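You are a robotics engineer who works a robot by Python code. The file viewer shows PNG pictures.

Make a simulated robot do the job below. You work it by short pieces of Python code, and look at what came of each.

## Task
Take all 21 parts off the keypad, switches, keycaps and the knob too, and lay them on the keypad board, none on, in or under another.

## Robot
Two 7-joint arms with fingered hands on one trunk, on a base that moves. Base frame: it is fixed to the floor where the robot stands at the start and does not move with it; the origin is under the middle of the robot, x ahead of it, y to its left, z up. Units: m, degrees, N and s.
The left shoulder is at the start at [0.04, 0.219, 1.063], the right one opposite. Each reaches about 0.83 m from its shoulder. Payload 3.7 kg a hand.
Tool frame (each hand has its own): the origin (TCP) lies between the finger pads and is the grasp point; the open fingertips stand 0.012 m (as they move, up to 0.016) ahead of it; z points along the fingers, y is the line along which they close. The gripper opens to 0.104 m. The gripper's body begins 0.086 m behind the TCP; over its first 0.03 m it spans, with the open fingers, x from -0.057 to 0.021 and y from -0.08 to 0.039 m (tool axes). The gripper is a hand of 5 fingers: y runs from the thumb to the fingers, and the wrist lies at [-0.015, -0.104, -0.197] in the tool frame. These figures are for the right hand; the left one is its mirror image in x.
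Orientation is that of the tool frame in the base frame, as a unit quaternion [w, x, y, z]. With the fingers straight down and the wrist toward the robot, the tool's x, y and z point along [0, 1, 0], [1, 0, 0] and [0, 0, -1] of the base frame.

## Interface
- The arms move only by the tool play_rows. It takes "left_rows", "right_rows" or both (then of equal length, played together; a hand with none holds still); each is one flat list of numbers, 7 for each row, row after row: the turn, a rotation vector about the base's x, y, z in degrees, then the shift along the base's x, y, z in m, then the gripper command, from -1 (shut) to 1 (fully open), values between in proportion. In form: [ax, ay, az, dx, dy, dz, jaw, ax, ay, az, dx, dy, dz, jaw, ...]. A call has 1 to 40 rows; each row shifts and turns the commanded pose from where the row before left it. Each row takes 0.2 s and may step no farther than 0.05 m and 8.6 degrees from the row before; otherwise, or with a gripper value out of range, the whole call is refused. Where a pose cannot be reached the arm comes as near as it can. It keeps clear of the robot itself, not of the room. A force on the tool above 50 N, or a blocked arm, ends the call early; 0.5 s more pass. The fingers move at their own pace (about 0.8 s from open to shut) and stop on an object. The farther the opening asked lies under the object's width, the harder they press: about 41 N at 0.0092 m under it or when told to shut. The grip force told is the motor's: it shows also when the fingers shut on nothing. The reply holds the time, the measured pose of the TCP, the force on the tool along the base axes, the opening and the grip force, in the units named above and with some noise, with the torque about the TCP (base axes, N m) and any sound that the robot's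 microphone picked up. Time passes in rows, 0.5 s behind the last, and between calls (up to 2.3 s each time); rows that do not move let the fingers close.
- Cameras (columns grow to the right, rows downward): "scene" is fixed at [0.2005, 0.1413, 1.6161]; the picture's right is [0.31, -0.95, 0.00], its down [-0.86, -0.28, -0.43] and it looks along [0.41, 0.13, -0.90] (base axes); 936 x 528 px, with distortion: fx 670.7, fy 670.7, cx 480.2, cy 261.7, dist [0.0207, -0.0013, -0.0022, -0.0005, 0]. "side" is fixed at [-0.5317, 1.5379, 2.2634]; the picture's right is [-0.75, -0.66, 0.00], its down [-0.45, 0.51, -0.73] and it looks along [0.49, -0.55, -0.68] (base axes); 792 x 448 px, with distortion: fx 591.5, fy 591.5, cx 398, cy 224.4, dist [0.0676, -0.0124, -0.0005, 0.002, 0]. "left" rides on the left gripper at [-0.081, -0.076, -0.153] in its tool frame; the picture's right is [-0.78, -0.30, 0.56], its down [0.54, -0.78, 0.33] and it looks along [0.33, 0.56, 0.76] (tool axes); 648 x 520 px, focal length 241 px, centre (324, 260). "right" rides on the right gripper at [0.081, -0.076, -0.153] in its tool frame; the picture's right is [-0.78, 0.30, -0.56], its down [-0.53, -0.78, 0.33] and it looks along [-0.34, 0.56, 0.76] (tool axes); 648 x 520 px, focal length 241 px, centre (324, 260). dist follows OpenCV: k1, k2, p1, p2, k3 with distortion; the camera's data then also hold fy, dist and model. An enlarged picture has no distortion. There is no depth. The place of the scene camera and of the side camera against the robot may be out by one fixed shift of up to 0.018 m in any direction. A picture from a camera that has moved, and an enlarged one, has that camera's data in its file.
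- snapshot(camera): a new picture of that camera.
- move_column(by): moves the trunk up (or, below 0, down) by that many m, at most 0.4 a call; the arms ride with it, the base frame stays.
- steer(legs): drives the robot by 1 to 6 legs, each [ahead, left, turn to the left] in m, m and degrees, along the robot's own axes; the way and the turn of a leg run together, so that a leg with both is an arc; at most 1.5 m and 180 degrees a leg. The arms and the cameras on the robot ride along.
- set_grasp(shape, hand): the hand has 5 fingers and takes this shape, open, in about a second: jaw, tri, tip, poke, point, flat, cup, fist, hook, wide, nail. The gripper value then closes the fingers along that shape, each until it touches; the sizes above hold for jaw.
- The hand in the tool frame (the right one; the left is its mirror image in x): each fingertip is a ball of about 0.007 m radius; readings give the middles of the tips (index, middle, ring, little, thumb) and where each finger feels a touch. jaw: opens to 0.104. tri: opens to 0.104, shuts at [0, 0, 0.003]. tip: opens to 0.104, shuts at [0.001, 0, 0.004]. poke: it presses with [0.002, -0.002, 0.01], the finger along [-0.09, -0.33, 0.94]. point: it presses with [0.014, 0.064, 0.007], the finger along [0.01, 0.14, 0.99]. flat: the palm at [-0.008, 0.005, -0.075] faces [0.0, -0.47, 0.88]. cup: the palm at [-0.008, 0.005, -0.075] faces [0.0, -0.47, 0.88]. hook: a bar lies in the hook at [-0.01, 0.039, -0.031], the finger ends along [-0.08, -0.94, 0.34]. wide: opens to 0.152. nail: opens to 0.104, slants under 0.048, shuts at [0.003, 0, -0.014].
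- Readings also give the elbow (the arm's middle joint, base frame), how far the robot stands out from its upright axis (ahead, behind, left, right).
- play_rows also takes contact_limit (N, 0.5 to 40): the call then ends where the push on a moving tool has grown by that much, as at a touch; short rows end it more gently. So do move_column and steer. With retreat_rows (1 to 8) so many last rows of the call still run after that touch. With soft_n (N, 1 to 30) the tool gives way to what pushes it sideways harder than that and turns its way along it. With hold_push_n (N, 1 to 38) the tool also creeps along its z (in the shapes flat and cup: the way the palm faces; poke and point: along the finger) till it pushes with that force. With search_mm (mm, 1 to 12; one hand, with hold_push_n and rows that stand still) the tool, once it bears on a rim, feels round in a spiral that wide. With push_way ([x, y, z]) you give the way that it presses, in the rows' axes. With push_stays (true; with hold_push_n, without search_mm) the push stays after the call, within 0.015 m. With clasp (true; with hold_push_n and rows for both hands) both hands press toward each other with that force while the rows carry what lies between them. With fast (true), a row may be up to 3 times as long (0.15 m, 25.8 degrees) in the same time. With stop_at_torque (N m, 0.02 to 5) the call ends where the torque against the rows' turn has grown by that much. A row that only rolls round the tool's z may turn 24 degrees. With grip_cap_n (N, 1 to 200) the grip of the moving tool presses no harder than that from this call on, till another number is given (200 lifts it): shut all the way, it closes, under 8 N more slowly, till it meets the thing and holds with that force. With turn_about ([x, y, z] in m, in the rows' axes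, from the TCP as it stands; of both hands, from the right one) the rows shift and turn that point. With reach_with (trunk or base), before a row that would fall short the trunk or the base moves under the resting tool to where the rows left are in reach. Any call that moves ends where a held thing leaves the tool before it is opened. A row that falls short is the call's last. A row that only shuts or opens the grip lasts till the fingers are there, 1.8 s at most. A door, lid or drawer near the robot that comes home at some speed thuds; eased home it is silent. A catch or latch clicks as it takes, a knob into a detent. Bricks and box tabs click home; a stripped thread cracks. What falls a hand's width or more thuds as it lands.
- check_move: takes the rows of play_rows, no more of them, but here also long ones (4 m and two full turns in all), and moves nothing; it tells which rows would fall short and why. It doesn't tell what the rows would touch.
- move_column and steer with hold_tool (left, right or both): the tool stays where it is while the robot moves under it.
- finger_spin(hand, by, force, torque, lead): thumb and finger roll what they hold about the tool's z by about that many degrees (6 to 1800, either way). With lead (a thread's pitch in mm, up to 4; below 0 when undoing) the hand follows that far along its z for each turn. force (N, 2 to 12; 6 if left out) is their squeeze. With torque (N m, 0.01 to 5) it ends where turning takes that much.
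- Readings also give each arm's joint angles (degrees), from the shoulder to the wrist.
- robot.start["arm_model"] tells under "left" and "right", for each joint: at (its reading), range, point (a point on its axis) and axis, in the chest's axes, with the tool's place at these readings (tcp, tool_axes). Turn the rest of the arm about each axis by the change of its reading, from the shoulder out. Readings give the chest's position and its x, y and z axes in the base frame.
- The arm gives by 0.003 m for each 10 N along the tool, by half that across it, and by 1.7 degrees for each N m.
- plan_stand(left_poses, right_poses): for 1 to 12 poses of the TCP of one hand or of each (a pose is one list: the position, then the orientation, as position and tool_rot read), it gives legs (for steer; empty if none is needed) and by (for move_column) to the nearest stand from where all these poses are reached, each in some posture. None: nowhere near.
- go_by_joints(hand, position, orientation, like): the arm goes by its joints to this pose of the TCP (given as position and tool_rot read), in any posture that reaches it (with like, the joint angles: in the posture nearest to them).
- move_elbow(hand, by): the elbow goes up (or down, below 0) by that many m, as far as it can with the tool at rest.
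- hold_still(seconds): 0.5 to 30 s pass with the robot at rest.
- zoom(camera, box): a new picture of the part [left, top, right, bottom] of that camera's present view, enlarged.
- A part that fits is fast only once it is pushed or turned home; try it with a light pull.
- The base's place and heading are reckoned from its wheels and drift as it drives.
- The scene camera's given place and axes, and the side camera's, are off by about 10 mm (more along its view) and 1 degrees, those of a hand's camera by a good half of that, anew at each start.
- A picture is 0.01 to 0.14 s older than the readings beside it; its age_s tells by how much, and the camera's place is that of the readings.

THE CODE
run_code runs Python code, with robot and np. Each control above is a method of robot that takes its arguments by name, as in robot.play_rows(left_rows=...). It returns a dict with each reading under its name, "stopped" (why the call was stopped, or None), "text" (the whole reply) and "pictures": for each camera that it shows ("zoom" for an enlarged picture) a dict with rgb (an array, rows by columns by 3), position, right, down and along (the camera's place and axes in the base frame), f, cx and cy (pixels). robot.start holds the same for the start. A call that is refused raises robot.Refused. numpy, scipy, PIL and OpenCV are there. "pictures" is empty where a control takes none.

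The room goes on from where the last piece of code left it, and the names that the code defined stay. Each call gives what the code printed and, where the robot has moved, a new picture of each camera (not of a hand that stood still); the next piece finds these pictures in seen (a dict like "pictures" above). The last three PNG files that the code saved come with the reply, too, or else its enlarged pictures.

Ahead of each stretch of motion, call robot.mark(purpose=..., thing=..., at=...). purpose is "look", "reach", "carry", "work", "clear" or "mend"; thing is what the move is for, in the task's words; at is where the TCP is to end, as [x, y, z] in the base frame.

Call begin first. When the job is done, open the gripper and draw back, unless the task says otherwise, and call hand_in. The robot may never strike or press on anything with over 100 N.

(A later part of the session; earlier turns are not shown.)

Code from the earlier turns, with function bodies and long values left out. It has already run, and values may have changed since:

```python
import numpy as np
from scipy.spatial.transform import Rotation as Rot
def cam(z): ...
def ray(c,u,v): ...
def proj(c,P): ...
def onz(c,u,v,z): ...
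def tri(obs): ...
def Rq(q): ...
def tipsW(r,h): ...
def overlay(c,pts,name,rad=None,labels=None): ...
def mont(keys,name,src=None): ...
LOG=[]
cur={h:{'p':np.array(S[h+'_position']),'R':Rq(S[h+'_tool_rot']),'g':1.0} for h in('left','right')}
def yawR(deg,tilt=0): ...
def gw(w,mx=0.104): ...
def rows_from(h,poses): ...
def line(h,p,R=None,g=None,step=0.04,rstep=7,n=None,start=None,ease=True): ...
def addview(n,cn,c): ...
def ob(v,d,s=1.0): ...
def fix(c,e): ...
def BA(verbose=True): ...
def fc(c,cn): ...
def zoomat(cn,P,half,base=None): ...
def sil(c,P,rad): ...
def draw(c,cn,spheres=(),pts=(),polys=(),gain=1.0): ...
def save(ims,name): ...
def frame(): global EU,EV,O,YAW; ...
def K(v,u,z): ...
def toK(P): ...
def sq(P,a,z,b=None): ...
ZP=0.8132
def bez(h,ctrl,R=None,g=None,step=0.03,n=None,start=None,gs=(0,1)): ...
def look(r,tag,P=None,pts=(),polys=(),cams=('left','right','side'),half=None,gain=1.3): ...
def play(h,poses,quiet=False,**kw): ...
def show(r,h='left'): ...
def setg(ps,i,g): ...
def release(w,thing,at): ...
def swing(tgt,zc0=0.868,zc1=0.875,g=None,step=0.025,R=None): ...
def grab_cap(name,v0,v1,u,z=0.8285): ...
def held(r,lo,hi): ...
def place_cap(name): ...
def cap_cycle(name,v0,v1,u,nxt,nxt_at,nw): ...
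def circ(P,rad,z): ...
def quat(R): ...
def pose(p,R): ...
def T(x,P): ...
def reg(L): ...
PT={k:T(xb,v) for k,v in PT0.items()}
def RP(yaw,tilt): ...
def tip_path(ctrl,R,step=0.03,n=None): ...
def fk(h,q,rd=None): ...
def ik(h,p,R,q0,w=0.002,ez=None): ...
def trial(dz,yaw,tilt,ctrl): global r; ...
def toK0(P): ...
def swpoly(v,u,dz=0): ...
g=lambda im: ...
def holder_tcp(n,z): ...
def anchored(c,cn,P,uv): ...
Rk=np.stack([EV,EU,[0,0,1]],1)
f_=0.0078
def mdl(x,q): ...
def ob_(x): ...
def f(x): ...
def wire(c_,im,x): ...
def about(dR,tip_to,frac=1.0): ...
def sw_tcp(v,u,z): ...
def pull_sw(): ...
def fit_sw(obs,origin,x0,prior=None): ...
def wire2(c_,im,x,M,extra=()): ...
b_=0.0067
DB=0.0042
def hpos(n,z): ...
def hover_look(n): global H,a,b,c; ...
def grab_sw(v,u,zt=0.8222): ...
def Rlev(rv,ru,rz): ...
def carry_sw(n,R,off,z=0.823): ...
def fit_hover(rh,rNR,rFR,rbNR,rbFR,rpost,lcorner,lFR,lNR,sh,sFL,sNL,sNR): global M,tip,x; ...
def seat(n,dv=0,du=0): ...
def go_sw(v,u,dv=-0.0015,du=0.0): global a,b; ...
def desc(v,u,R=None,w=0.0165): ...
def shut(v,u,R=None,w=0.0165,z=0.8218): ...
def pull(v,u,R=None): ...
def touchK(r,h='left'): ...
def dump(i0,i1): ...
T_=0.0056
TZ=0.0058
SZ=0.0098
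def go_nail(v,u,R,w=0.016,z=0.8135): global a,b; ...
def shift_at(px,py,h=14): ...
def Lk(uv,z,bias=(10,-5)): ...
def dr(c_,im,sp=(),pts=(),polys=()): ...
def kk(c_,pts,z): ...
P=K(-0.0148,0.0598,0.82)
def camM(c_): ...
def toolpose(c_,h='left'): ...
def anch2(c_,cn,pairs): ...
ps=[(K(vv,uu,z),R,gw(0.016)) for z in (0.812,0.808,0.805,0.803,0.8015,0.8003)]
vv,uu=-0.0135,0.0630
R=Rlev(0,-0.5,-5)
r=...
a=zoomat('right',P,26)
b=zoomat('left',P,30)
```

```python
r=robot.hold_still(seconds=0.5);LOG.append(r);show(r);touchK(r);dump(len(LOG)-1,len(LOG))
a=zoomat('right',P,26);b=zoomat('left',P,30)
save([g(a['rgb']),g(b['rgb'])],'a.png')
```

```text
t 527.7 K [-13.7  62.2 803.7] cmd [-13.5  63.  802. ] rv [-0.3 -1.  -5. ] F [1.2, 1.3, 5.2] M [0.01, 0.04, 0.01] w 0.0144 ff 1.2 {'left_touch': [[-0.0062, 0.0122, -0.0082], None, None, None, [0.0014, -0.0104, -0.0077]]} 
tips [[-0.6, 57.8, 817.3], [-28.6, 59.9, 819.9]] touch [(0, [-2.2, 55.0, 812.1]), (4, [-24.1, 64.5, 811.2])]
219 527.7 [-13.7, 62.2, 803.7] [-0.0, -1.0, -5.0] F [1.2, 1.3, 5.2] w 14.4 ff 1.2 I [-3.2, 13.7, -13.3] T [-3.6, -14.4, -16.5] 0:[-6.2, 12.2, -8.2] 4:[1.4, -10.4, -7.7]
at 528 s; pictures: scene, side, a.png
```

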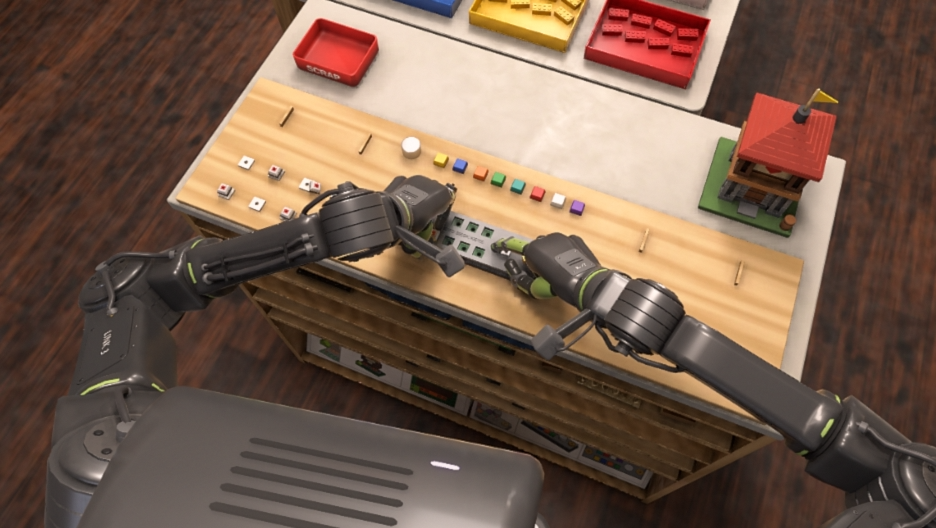

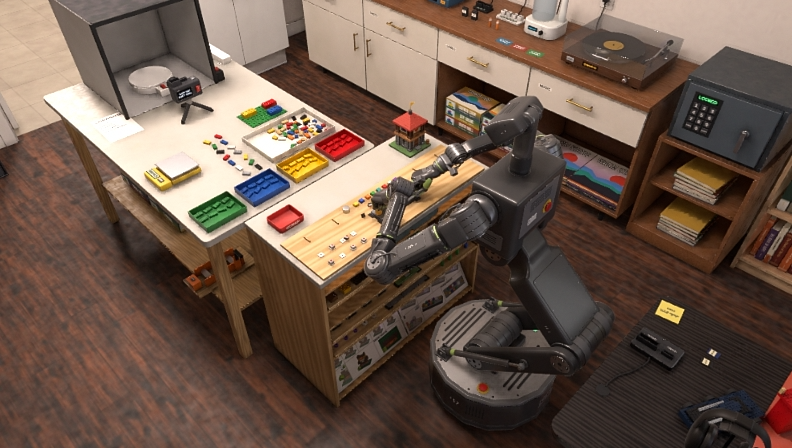

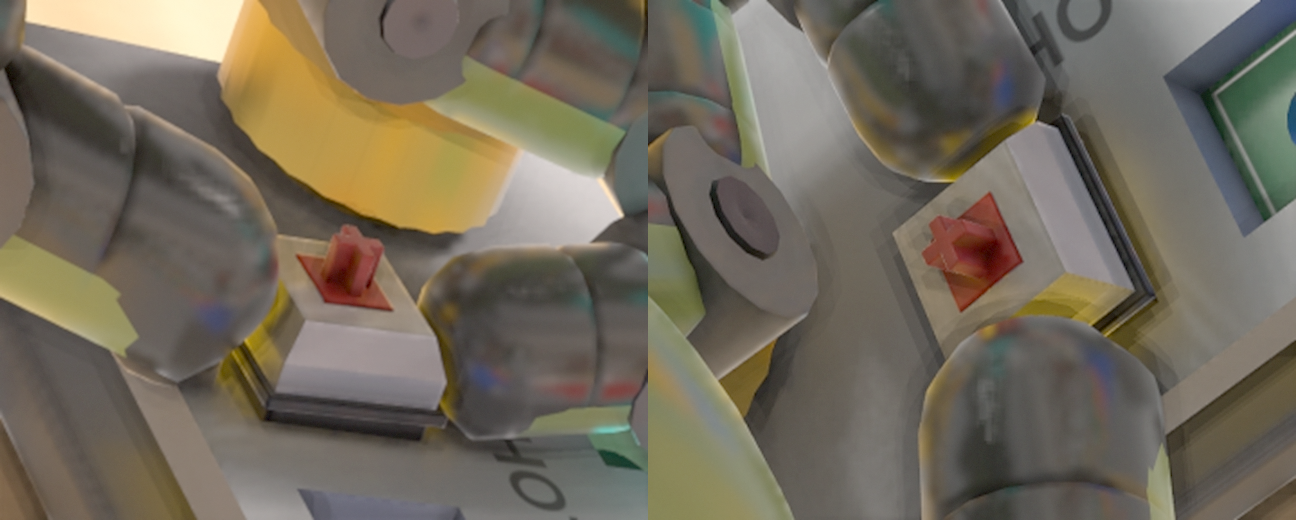

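```python
robot.mark(purpose='work',thing='switch',at=list(K(vv,uu,0.8045)))
r=play('left',[(K(vv,uu,0.8025),R,-1)]*3,grip_cap_n=2.2);touchK(r);dump(len(LOG)-1,len(LOG))
a=zoomat('right',P,26);b=zoomat('left',P,30)
save([g(a['rgb']),g(b['rgb'])],'a.png')
```

```text
t 528.7 K [-13.5  62.4 803.6] cmd [-13.5  63.  802.5] rv [-0.3 -1.  -5. ] F [1.8, 0.7, 4.2] M [-0.1, 0.07, 0.0] w 0.0114 ff 1.9 {'left_touch': [[-0.0061, 0.0113, -0.008], None, None, None, [0.0009, -0.0112, -0.0094]]} 
tips [[-1.7, 58.7, 818.8], [-26.2, 60.8, 819.7]] touch [(0, [-2.9, 55.4, 811.8]), (4, [-24.7, 64.3, 812.8])]
220 528.7 [-13.5, 62.4, 803.6] [-0.0, -1.0, -5.0] F [1.8, 0.7, 4.2] w 11.4 ff 1.9 I [-2.7, 12.4, -15.0] T [-2.7, -12.2, -16.3] 0:[-6.1, 11.3, -8.0] 4:[0.9, -11.2, -9.4]
at 529 s; pictures: scene, side, a.png
```

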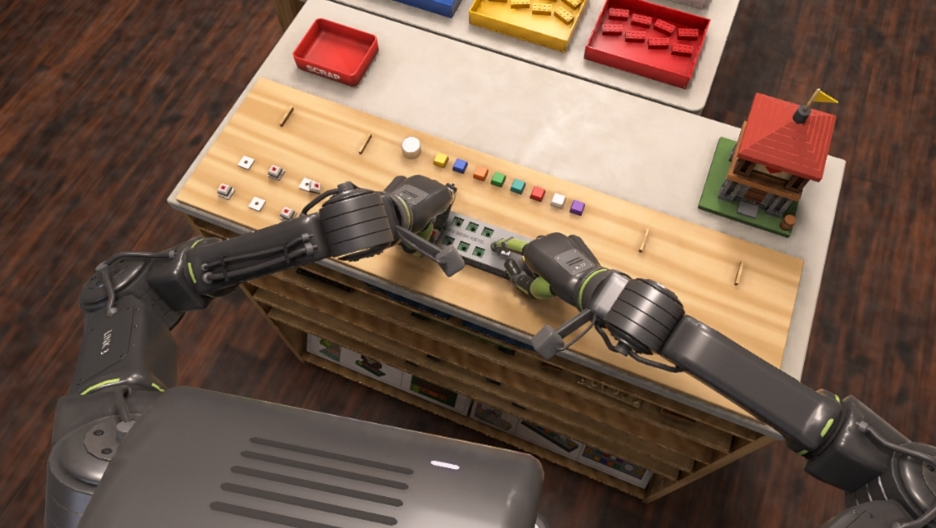

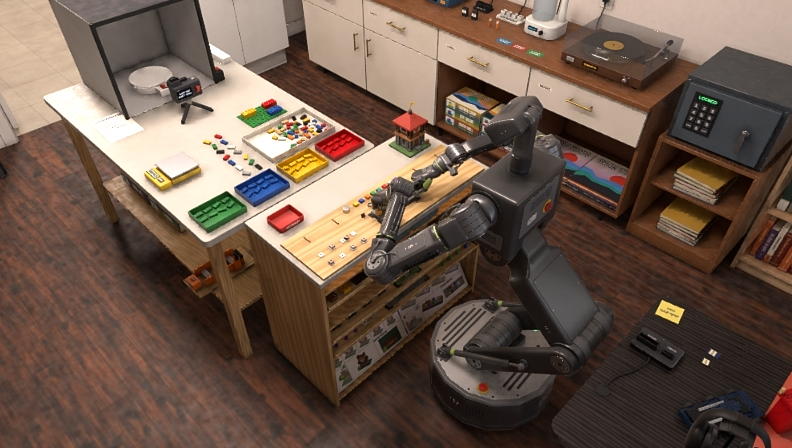

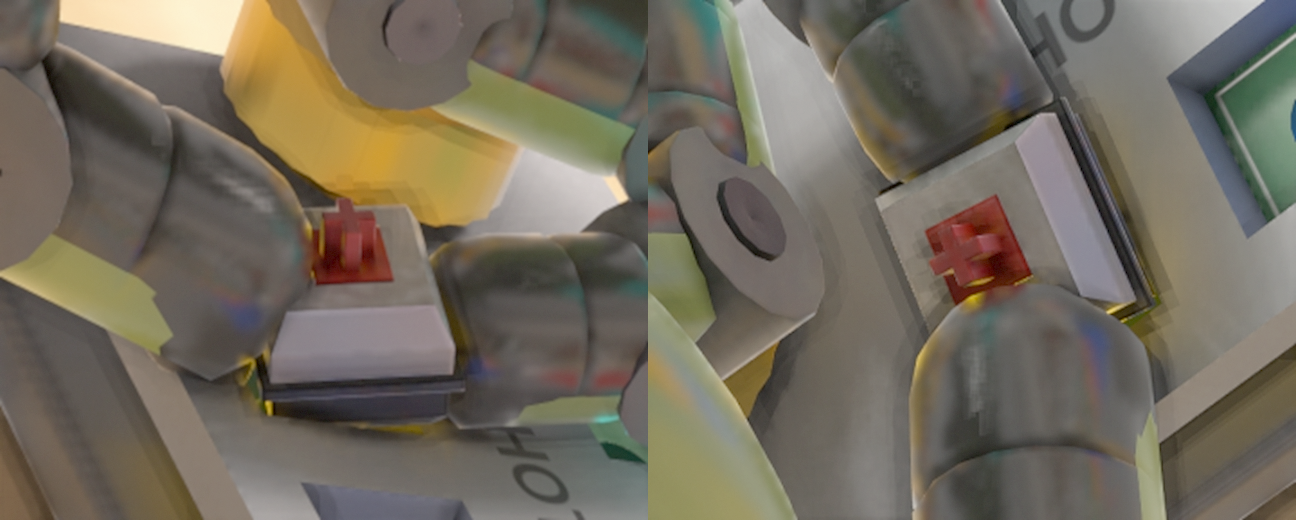

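```python
robot.mark(purpose='carry',thing='switch',at=list(K(vv,uu,0.821)))
ps=[(K(vv,uu,z),R,-1) for z in (0.804,0.8055,0.8075,0.810,0.813,0.817,0.821)]
r=play('left',ps,grip_cap_n=1.7);touchK(r);dump(len(LOG)-1,len(LOG))
P=K(-0.015,0.06,0.832)
a=zoomat('right',P,28);b=zoomat('left',P,30)
save([g(a['rgb']),g(b['rgb'])],'a.png')
```

```text
t 530.6 K [-12.6  61.5 821.2] cmd [-13.5  63.  821. ] rv [-0.2 -0.8 -5.2] F [0.4, 0.5, 0.3] M [-0.01, -0.01, 0.02] w 0.0062 ff 2.2 {} 
tips [[-4.5, 57.2, 835.1], [-26.5, 61.3, 835.5]] touch []
221 530.6 [-12.6, 61.5, 821.2] [-0.0, -1.0, -5.0] F [0.4, 0.5, 0.3] w 6.2 ff 2.2 I [-3.6, 8.7, -13.8] T [-1.5, -13.6, -14.5]
at 531 s; pictures: scene, left, side, a.png
```

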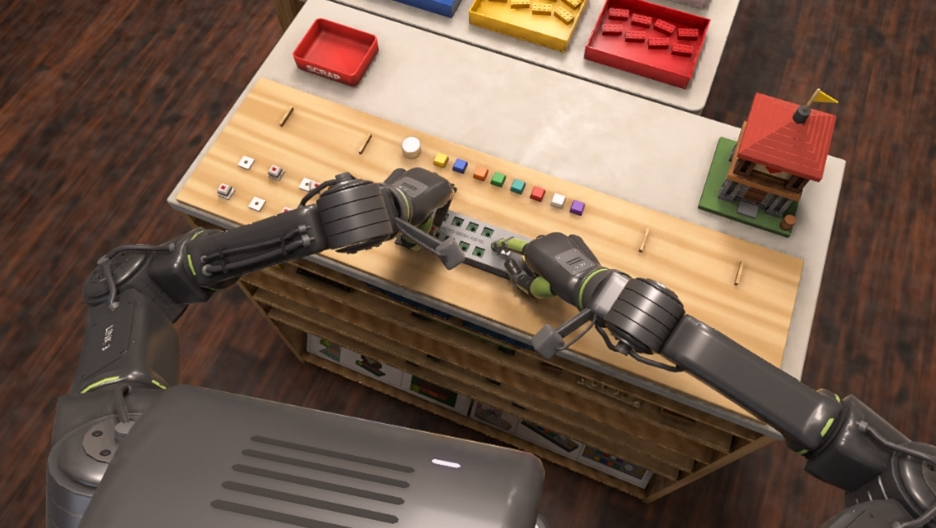

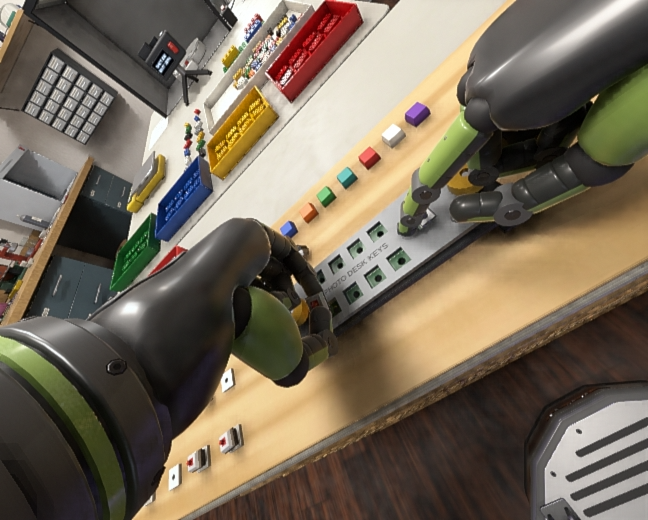

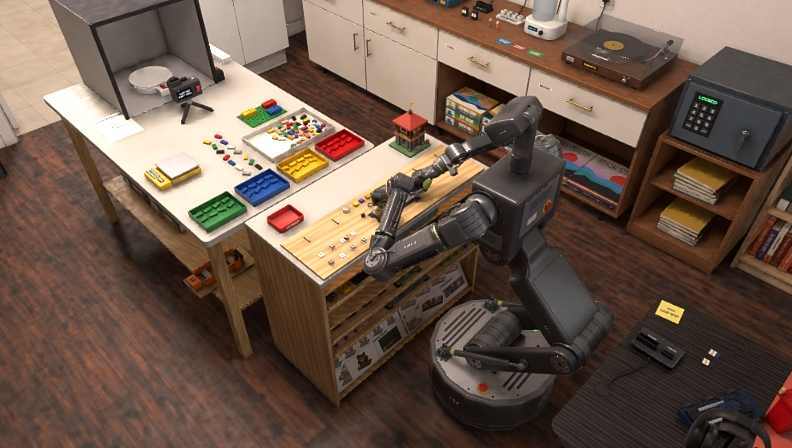

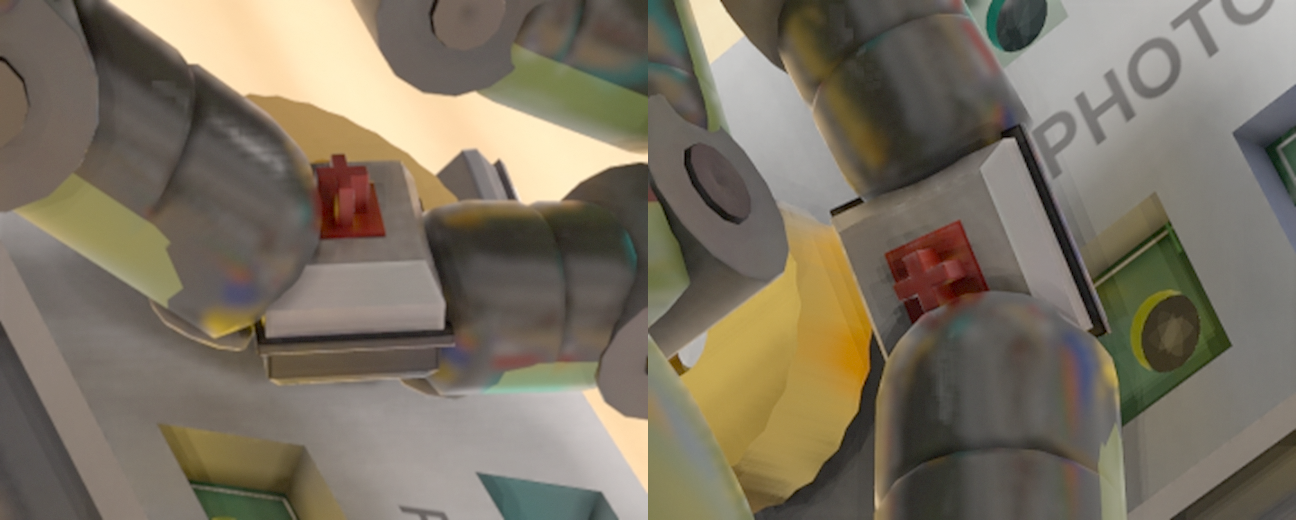

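```python
cb=fc(b,'left')
Q=kk(cb,[(508,192),(584,347)],ZP)
hc=K(Q[1,0]/1000,Q[1,1]/1000+0.014,ZP)
ca=anchored(a,'right',hc,(159,423))
obs=[(ca,(-f_,-f_,0),(257,348),3),(ca,(f_,-f_,0),(454,343),3),(ca,(-b_,-b_,-DB),(271,383),4),(ca,(-T_,-T_,TZ),(305,264),5),(ca,(T_,-T_,TZ),(430,260),5),(ca,(T_,T_,TZ),(402,161),5),
(cb,(f_,-f_,0),(377,126),3),(cb,(-f_,-f_,0),(463,333),3),(cb,(f_,f_,0),(183,213),4),(cb,(0,0,SZ),(272,283),3)]
pt,Rt=toolpose(b);print(np.round(toK(pt)*1000,1))
x,tip,M=fit_sw(obs,pt,[0,0,0.012,0,-0.3,0],prior=100)
post_t=Rt.inv().apply(tip-pt);print('post in tool',post_t*1000)
save([wire2(ca,a['rgb'],x,M),wire2(cb,b['rgb'],x,M)],'a.png')
d=zoomat('scene',K(-0.02,0.29,0.8),80)
save([dr(fc(d,'scene'),d['rgb'],pts=[PT[n] for n in PT if n[0]=='H'])],'b.png')
```

```text
[[-8.0, 52.5], [-22.3, 52.5]] mean [-15.1  52.5 813.2]
[-13.8  59.9 822.7]
centre [-2.1387 -0.4027 10.9167] rot [  7.6533 -21.8408 -10.1712] post [0.792  0.3365 3.8347] res [ 0.   0.2 -0.9 -0.9 -0.6 -0.9 -4.8  0.7 -1.4  0.5 -0.9  0.3 -0.7 -1.2 -0.1 -0.3  0.6 -0.4 -0.1 -1.2]
post in tool [ 0.3949  0.822  -3.8228]
at 531 s; pictures: a.png, b.png
```

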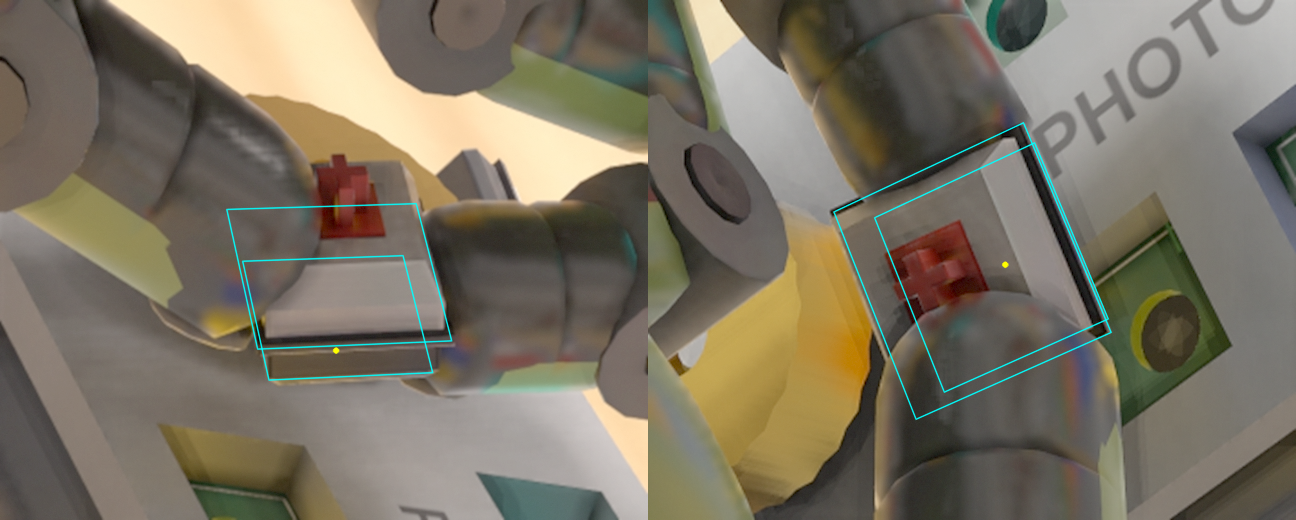

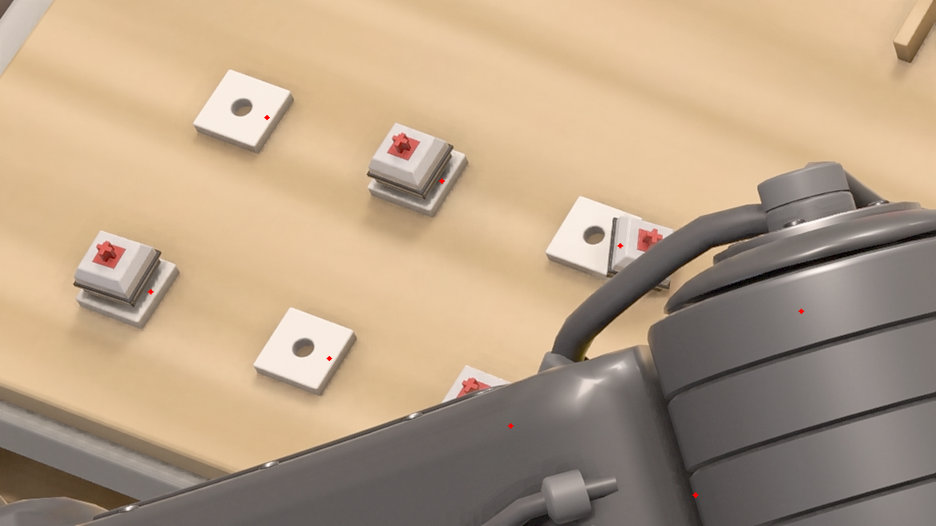

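```python
cd=fc(d,'scene')
Hs=onz(cd,241,107,0.797);print(toK(Hs)*1000,toK(PT['HF0'])*1000,toK(onz(cd,303,347,0.797))*1000,toK(onz(cd,594,235,0.797))*1000)
def pad(ps,n): return ps+[ps[-1]]*(n-len(ps))
def play2(L,Rr,**kw):
    n=max(len(L),len(Rr));L=pad(L,n);Rr=pad(Rr,n)
    lr=rows_from('left',L);rr=rows_from('right',Rr)
    t=robot.check_move(left_rows=lr,right_rows=rr)['text']
    assert 'every row' in t.split('\n')[0],t
    r=robot.play_rows(left_rows=lr,right_rows=rr,**kw)
    for h,ps in(('left',L),('right',Rr)):
        if r['stopped']: cur[h]={'p':np.array(r[h+'_position']),'R':Rq(r[h+'_tool_rot']),'g':ps[-1][2]}
        else: cur[h]={'p':np.array(ps[-1][0]),'R':ps[-1][1],'g':ps[-1][2]}
    LOG.append(r);show(r,'left');show(r,'right');return r
def sync(h,r): cur[h]={'p':np.array(r[h+'_position']),'R':Rq(r[h+'_tool_rot']),'g':cur[h]['g']}
Rn=cur['left']['R']
Rt2=Rot.from_rotvec([0,0,np.radians(-15)])*Rot.from_rotvec(Rk@np.array([-0.2,0.98,0])*np.radians(10))*Rn
tg=Hs+[0,0,0.008]-Rt2.apply(post_t)
p=cur['left']['p']
L=[(p+[0,0,0.008],Rn,-1)]
L+=bez('left',[[p[0],p[1],0.868],[tg[0],tg[1],0.872],tg],R=Rt2,step=0.026,start=L[0])
print(np.round([toK(q[0])*1000 for q in L],0).tolist())
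sync('right',LOG[-1])
pr=cur['right']['p'];Rr0=cur['right']['R']
Rr=[(pr+[0,0,z],Rr0,1.0) for z in (0.006,0.018,0.034)]
Rr+=bez('right',[pr+[0,0,0.07],K(0.001,-0.076,0.882)],R=Rlev(0,0,45),n=8,start=Rr[-1])
robot.mark(purpose='carry',thing='switch',at=list(tg-[0,0,0.011]))
r=play2(L,Rr);sync('right',r);touchK(r);dump(len(LOG)-1,len(LOG))
P=Hs+[0,0,0.008]
a=zoomat('right',P,14);b=zoomat('left',P,28);c=zoomat('side',P,10)
save([g(a['rgb']),g(b['rgb'])],'a.png');save([g(c['rgb'])],'b.png')
```

```text
[  0.3489 367.7175 797.    ] [  0.124  360.1702 797.0209] [-54.8545 316.9429 797.    ] [  0.3735 267.0623 797.    ]
[[-14.0, 63.0, 829.0], [-13.0, 73.0, 840.0], [-12.0, 92.0, 847.0], [-11.0, 116.0, 852.0], [-10.0, 144.0, 855.0], [-9.0, 174.0, 857.0], [-8.0, 205.0, 857.0], [-6.0, 237.0, 855.0], [-5.0, 268.0, 852.0], [-4.0, 298.0, 847.0], [-3.0, 325.0, 839.0], [-2.0, 347.0, 829.0], [-1.0, 363.0, 816.0], [-1.0, 368.0, 801.0]]
t 534.5 K [  0.2 365.6 801.6] cmd [ -1.2 367.7 801.4] rv [ -0.6   9.6 -20. ] F [0.4, -0.3, -0.5] M [0.05, 0.03, 0.05] w 0.0062 ff 1.6 {'left_touch': [[-0.0033, 0.006, -0.0127], None, None, None, [-0.0031, -0.0078, -0.0146]]} 
t 534.5 K [  2.2 -76.  871.7] cmd [  1. -76. 882.] rv [-0.8  1.9 44.7] F [-0.1, -0.4, 0.0] M [0.0, 0.01, 0.02] w 0.0954 ff 0.1 {} 
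tips [[9.3, 359.2, 814.0], [-9.3, 368.2, 817.8]] touch [(0, [6.7, 360.4, 813.3]), (4, [-5.7, 365.3, 817.4])]
222 534.5 [0.2, 365.6, 801.6] [-1.0, 10.0, -20.0] F [0.4, -0.3, -0.5] w 6.2 ff 1.6 I [-3.6, 8.7, -13.8] T [-1.6, -12.2, -14.4] 0:[-3.3, 6.0, -12.7] 4:[-3.1, -7.8, -14.6]
at 535 s; pictures: scene, right, left, side, a.png, b.png
```

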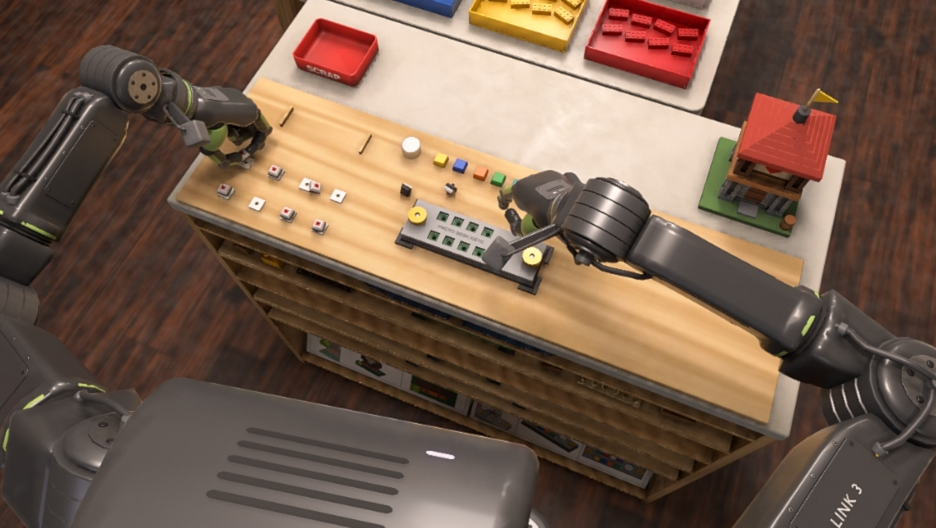

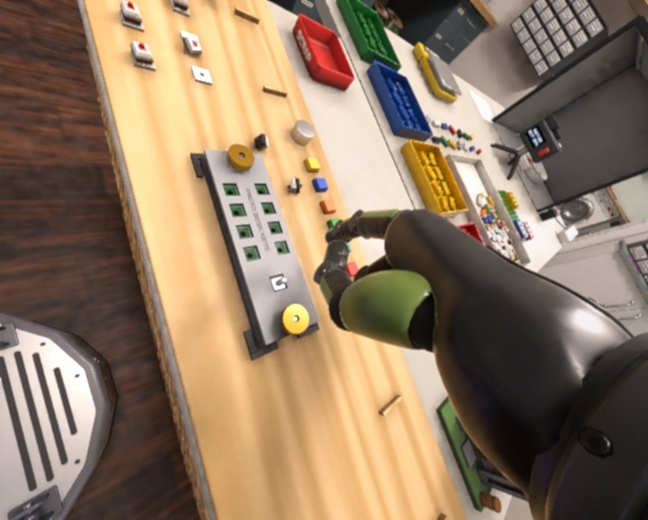

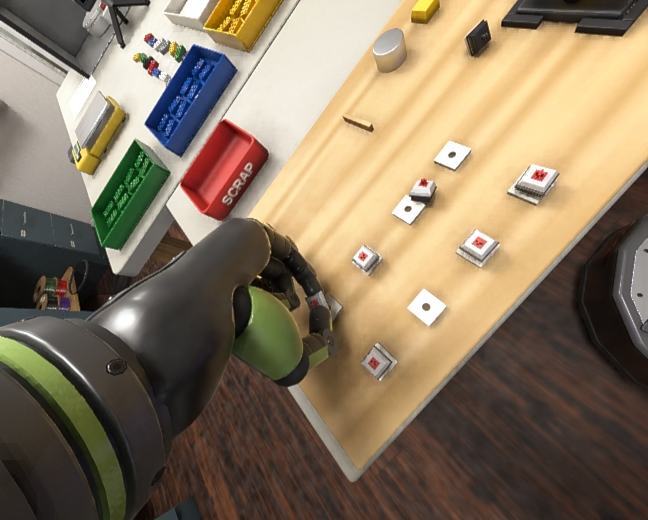

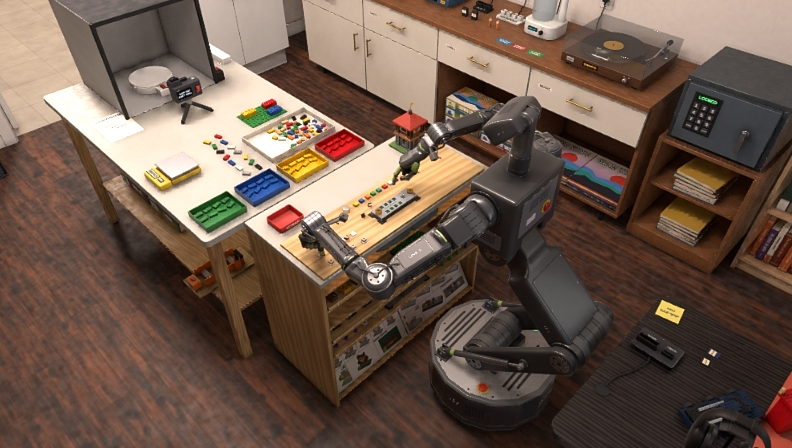

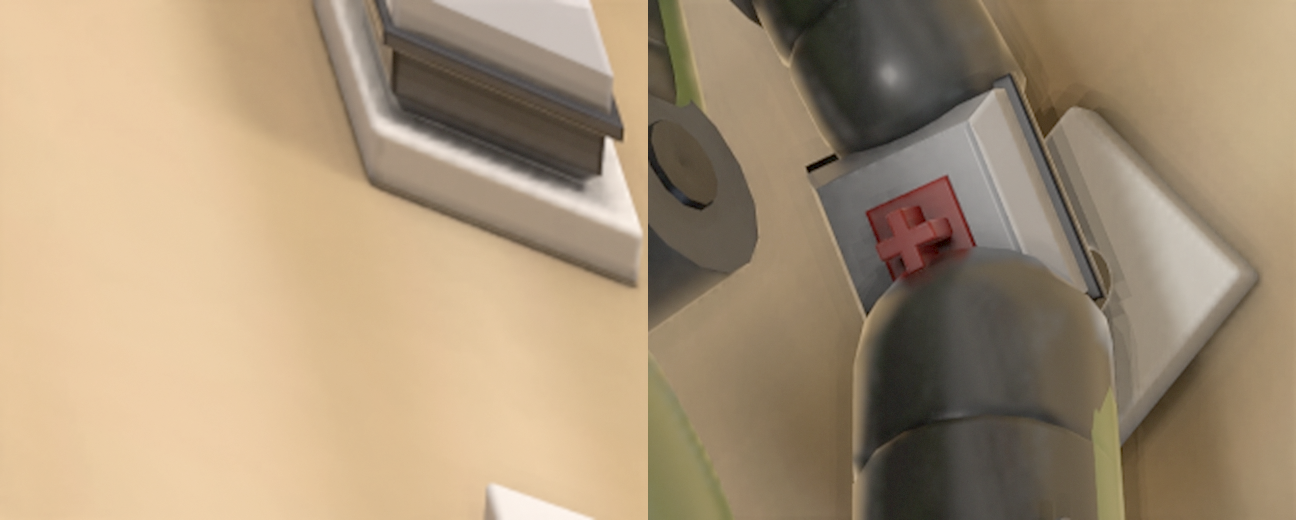

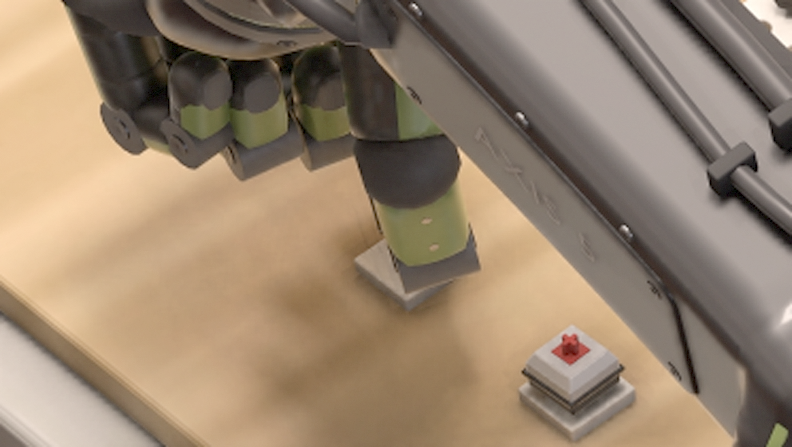

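```python
d=zoomat('scene',P,18)
save([g(d['rgb'])],'b.png')
```

```text
at 535 s; pictures: b.png
```

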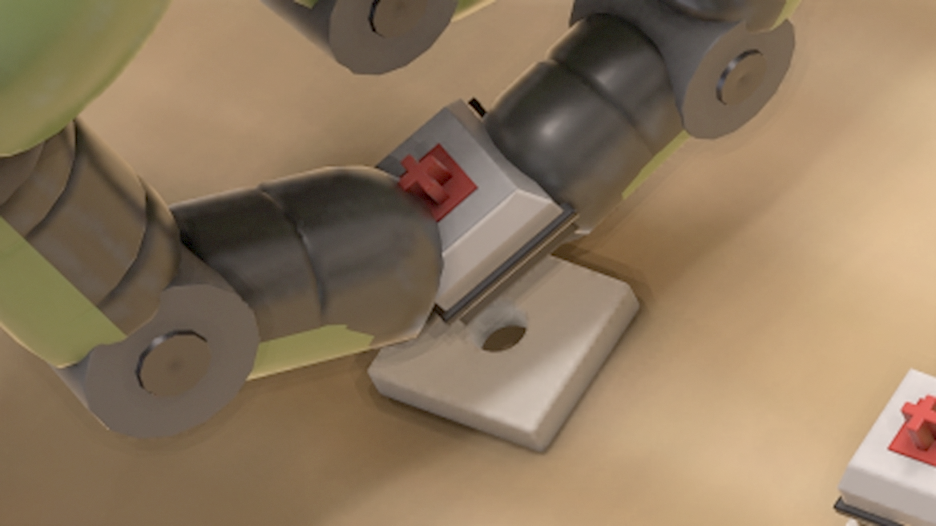

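```python
cd=anchored(d,'scene',Hs,(502,328))
Q=kk(cd,[(370,372),(538,432),(636,293)],0.797)
cb=anch2(b,'left',[(K(Q[1,0]/1000,Q[1,1]/1000,0.797),(602,272)),(K(Q[2,0]/1000,Q[2,1]/1000,0.797),(434,110))])
obs=[(cd,(-f_,-f_,0),(445,322),3),(cd,(f_,-f_,0),(578,214),3),(cd,(f_,f_,0),(474,100),4),(cd,(0,0,SZ),(421,176),3),
(cb,(f_,-f_,0),(364,77),3),(cb,(-f_,-f_,0),(456,296),3),(cb,(f_,f_,0),(158,170),4),(cb,(0,0,SZ),(257,240),3)]
x,tip,M=fit_sw(obs,Hs,[0,0,0.015,0,-0.2,-0.4],prior=100)
save([wire2(cd,d['rgb'],x,M),wire2(cb,b['rgb'],x,M)],'a.png')
print((toK(np.array(r['left_position'])+Rq(r['left_tool_rot']).apply(post_t))-toK(Hs))*1000)
```

```text
[[-8.6, 376.6], [-8.5, 358.5], [8.5, 358.1]] mean [ -2.9 364.4 797. ]
[3.3 2.  0.5] [-1.8  0.5  1.7 -0.6  1.6  1.   0.2]
centre [ 1.2464 -1.5864 18.3071] rot [  6.3221 -12.4429 -25.2167] post [ 3.032  -1.1325 10.8308] res [ 0.8 -0.2  0.4 -0.8  0.4 -0.9 -0.  -2.6  0.5 -0.1  0.7  2.2 -0.1  0.6  0.2  0.1]
[ 1.3327 -2.0345  8.2206]
at 535 s; pictures: a.png
```

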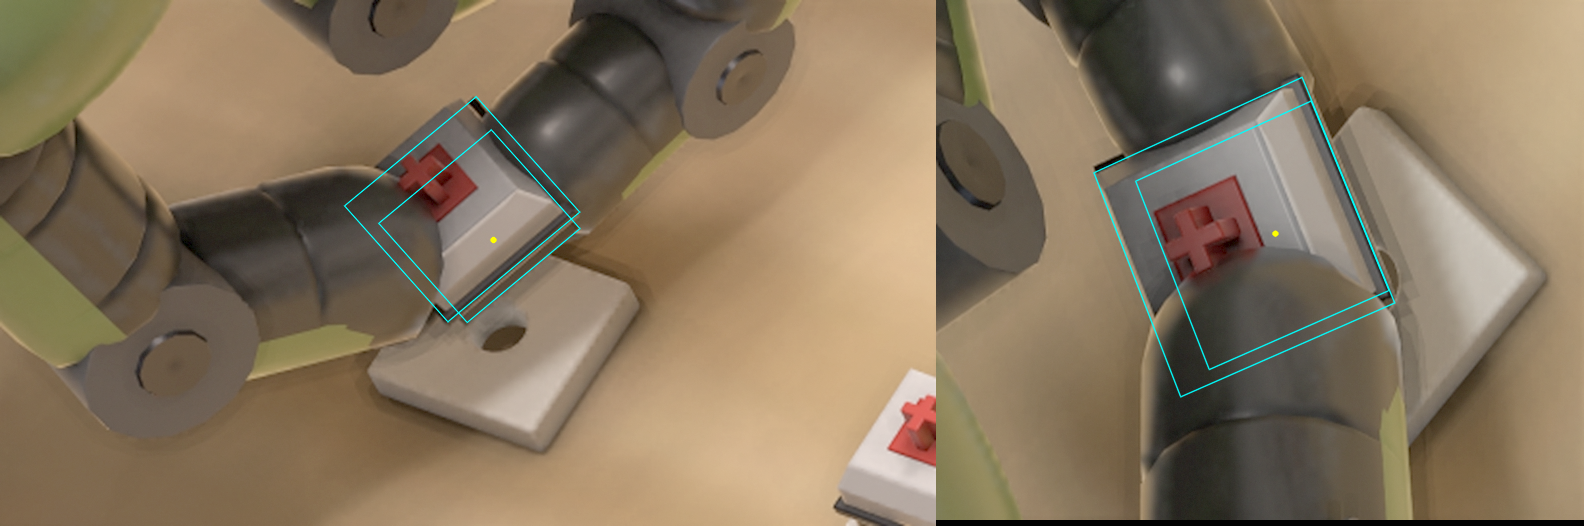

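```python
p=cur['left']['p']+Rk@np.array([-0.0024,0.0014,0]);R=cur['left']['R']
robot.mark(purpose='carry',thing='switch',at=list(p-[0,0,0.012]))
r=play('left',[(p-[0,0,z],R,-1) for z in (0.003,0.0058,0.0075)],contact_limit=2);touchK(r)
d=zoomat('scene',P,18);b=zoomat('left',P,28)
save([g(d['rgb']),g(b['rgb'])],'a.png')
```

```text
t 535.6 K [ -3.7 368.5 793.7] cmd [ -3.6 369.1 793.9] rv [ -0.6   9.6 -20. ] F [0.5, 0.5, 0.2] M [-0.02, -0.01, -0.02] w 0.0062 ff 1.4 {'left_touch': [[-0.0027, 0.0065, -0.0129], None, None, None, [-0.0035, -0.0083, -0.0137]]} 
tips [[5.4, 362.0, 806.1], [-13.2, 371.0, 809.9]] touch [(0, [3.5, 363.6, 805.5]), (4, [-10.4, 367.9, 808.7])]
at 536 s; pictures: scene, left, side, a.png
```

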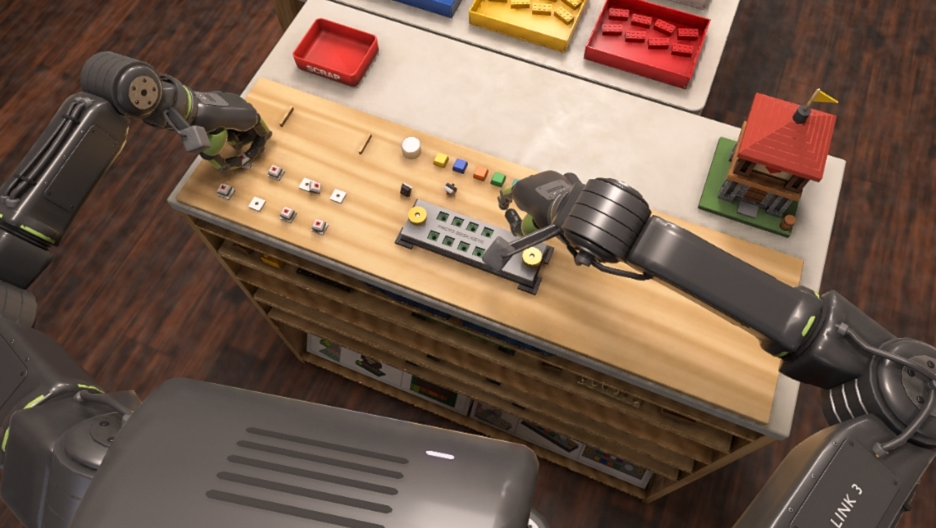

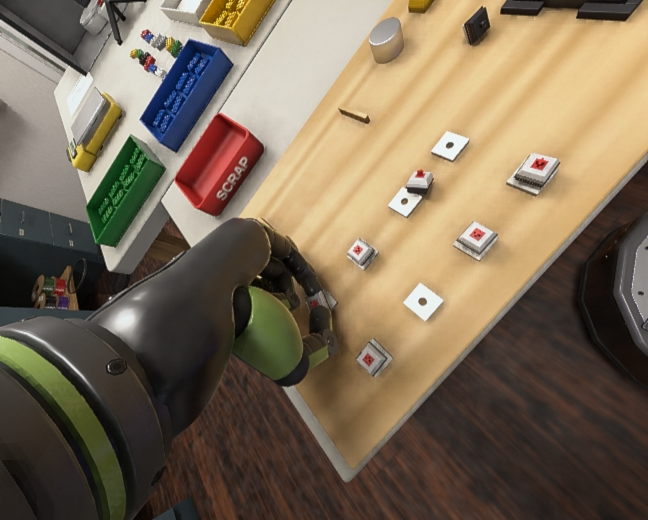

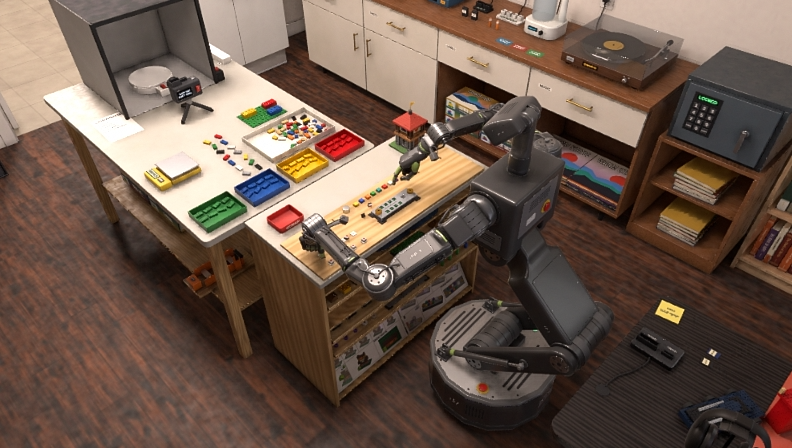

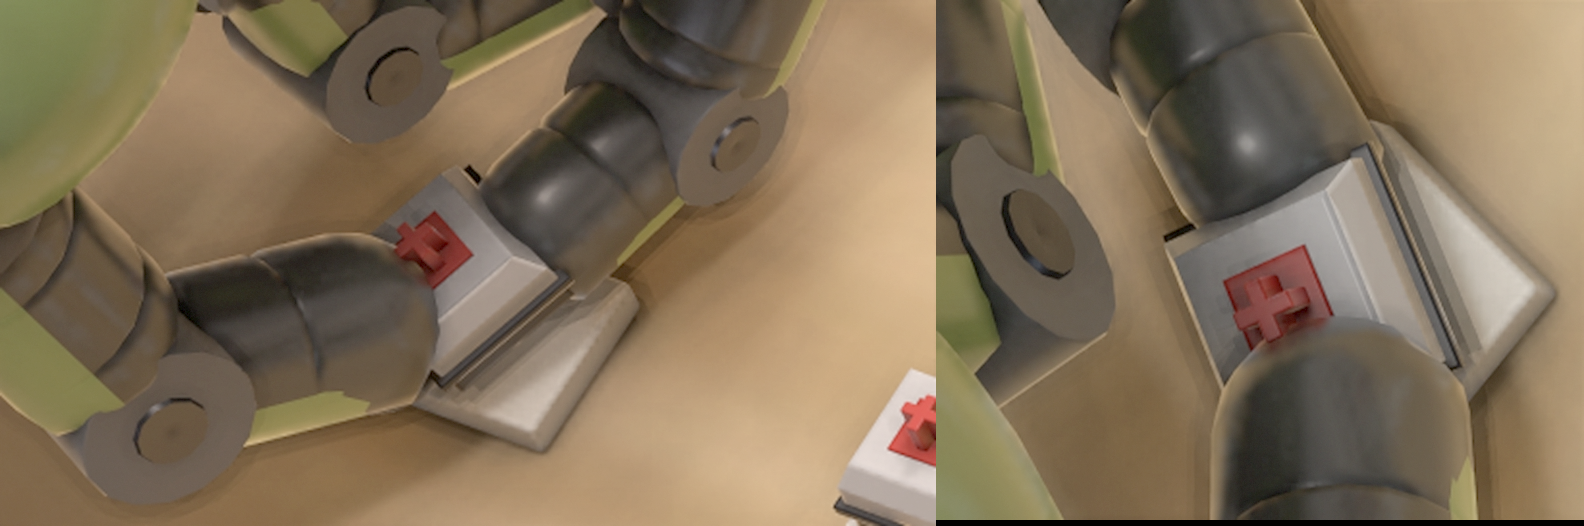

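```python
cd=anchored(d,'scene',Hs,(502,328))
cb=anch2(b,'left',[(K(Q[1,0]/1000,Q[1,1]/1000,0.797),(1548-936,293)),(K(Q[2,0]/1000,Q[2,1]/1000,0.797),(1381-936,124))])
obs=[(cd,(-f_,-f_,0),(440,388),3),(cd,(f_,-f_,0),(572,281),3),(cd,(f_,f_,0),(469,167),4),(cd,(0,0,SZ),(416,243),3),
(cb,(f_,-f_,0),(1369-936,146),3),(cb,(-f_,-f_,0),(1461-936,365),3),(cb,(f_,f_,0),(1163-936,240),4),(cb,(0,0,SZ),(1263-936,310),3)]
x,tip,M=fit_sw(obs,Hs,[0,0,0.01,0,-0.2,-0.4],prior=100)
print((toK(np.array(r['left_position'])+Rq(r['left_tool_rot']).apply(post_t))-toK(Hs))*1000)
for dz in (0,0.001): print(proj(cd,tip-[0,0,dz]))
```

```text
[4.3 0.9 0.4] [-1.3 -0.3  1.2  0.2  2.2  0.4  0.2]
centre [-1.7506 -0.3885 11.5163] rot [  6.3914 -12.39   -25.144 ] post [0.03   0.0771 4.0395] res [ 0.9 -1.1  0.6 -1.9  0.4 -1.7  0.1 -3.4  1.   0.1  1.5  2.7 -0.1  0.7  0.3  0.3]
[-2.5701  0.806   0.3206]
[487.871  302.5481]
[491.2433 308.7411]
at 536 s; pictures: none, as the robot has not moved
```

```python
p=cur['left']['p']+Rk@np.array([0.0009,-0.0003,0])
r=play('left',[(p-[0,0,z],R,-1) for z in (0.001,0.0025,0.004,0.005,0.006)],contact_limit=2);touchK(r)
d=zoomat('scene',P,18);b=zoomat('left',P,28)
save([g(d['rgb']),g(b['rgb'])],'a.png')
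```

```text
t 537.0 K [ -1.  367.8 790.1] cmd [ -2.7 368.8 790.1] rv [ -0.6   9.6 -20. ] F [0.5, 1.2, 1.9] M [-0.01, 0.0, -0.02] w 0.0065 ff 1.2 {'left_touch': [[-0.0029, 0.0059, -0.0134], None, None, None, [-0.0027, -0.0092, -0.014]]} STOP stopped in row 4 (left hand): the force on the tool changed by as much as was asked; the commanded pose now lies on the row's line, as far along as the tool got
tips [[8.1, 361.3, 802.5], [-10.5, 370.3, 806.3]] touch [(0, [5.7, 362.9, 802.5]), (4, [-8.1, 368.3, 805.5])]
at 537 s; pictures: scene, left, side, a.png
```

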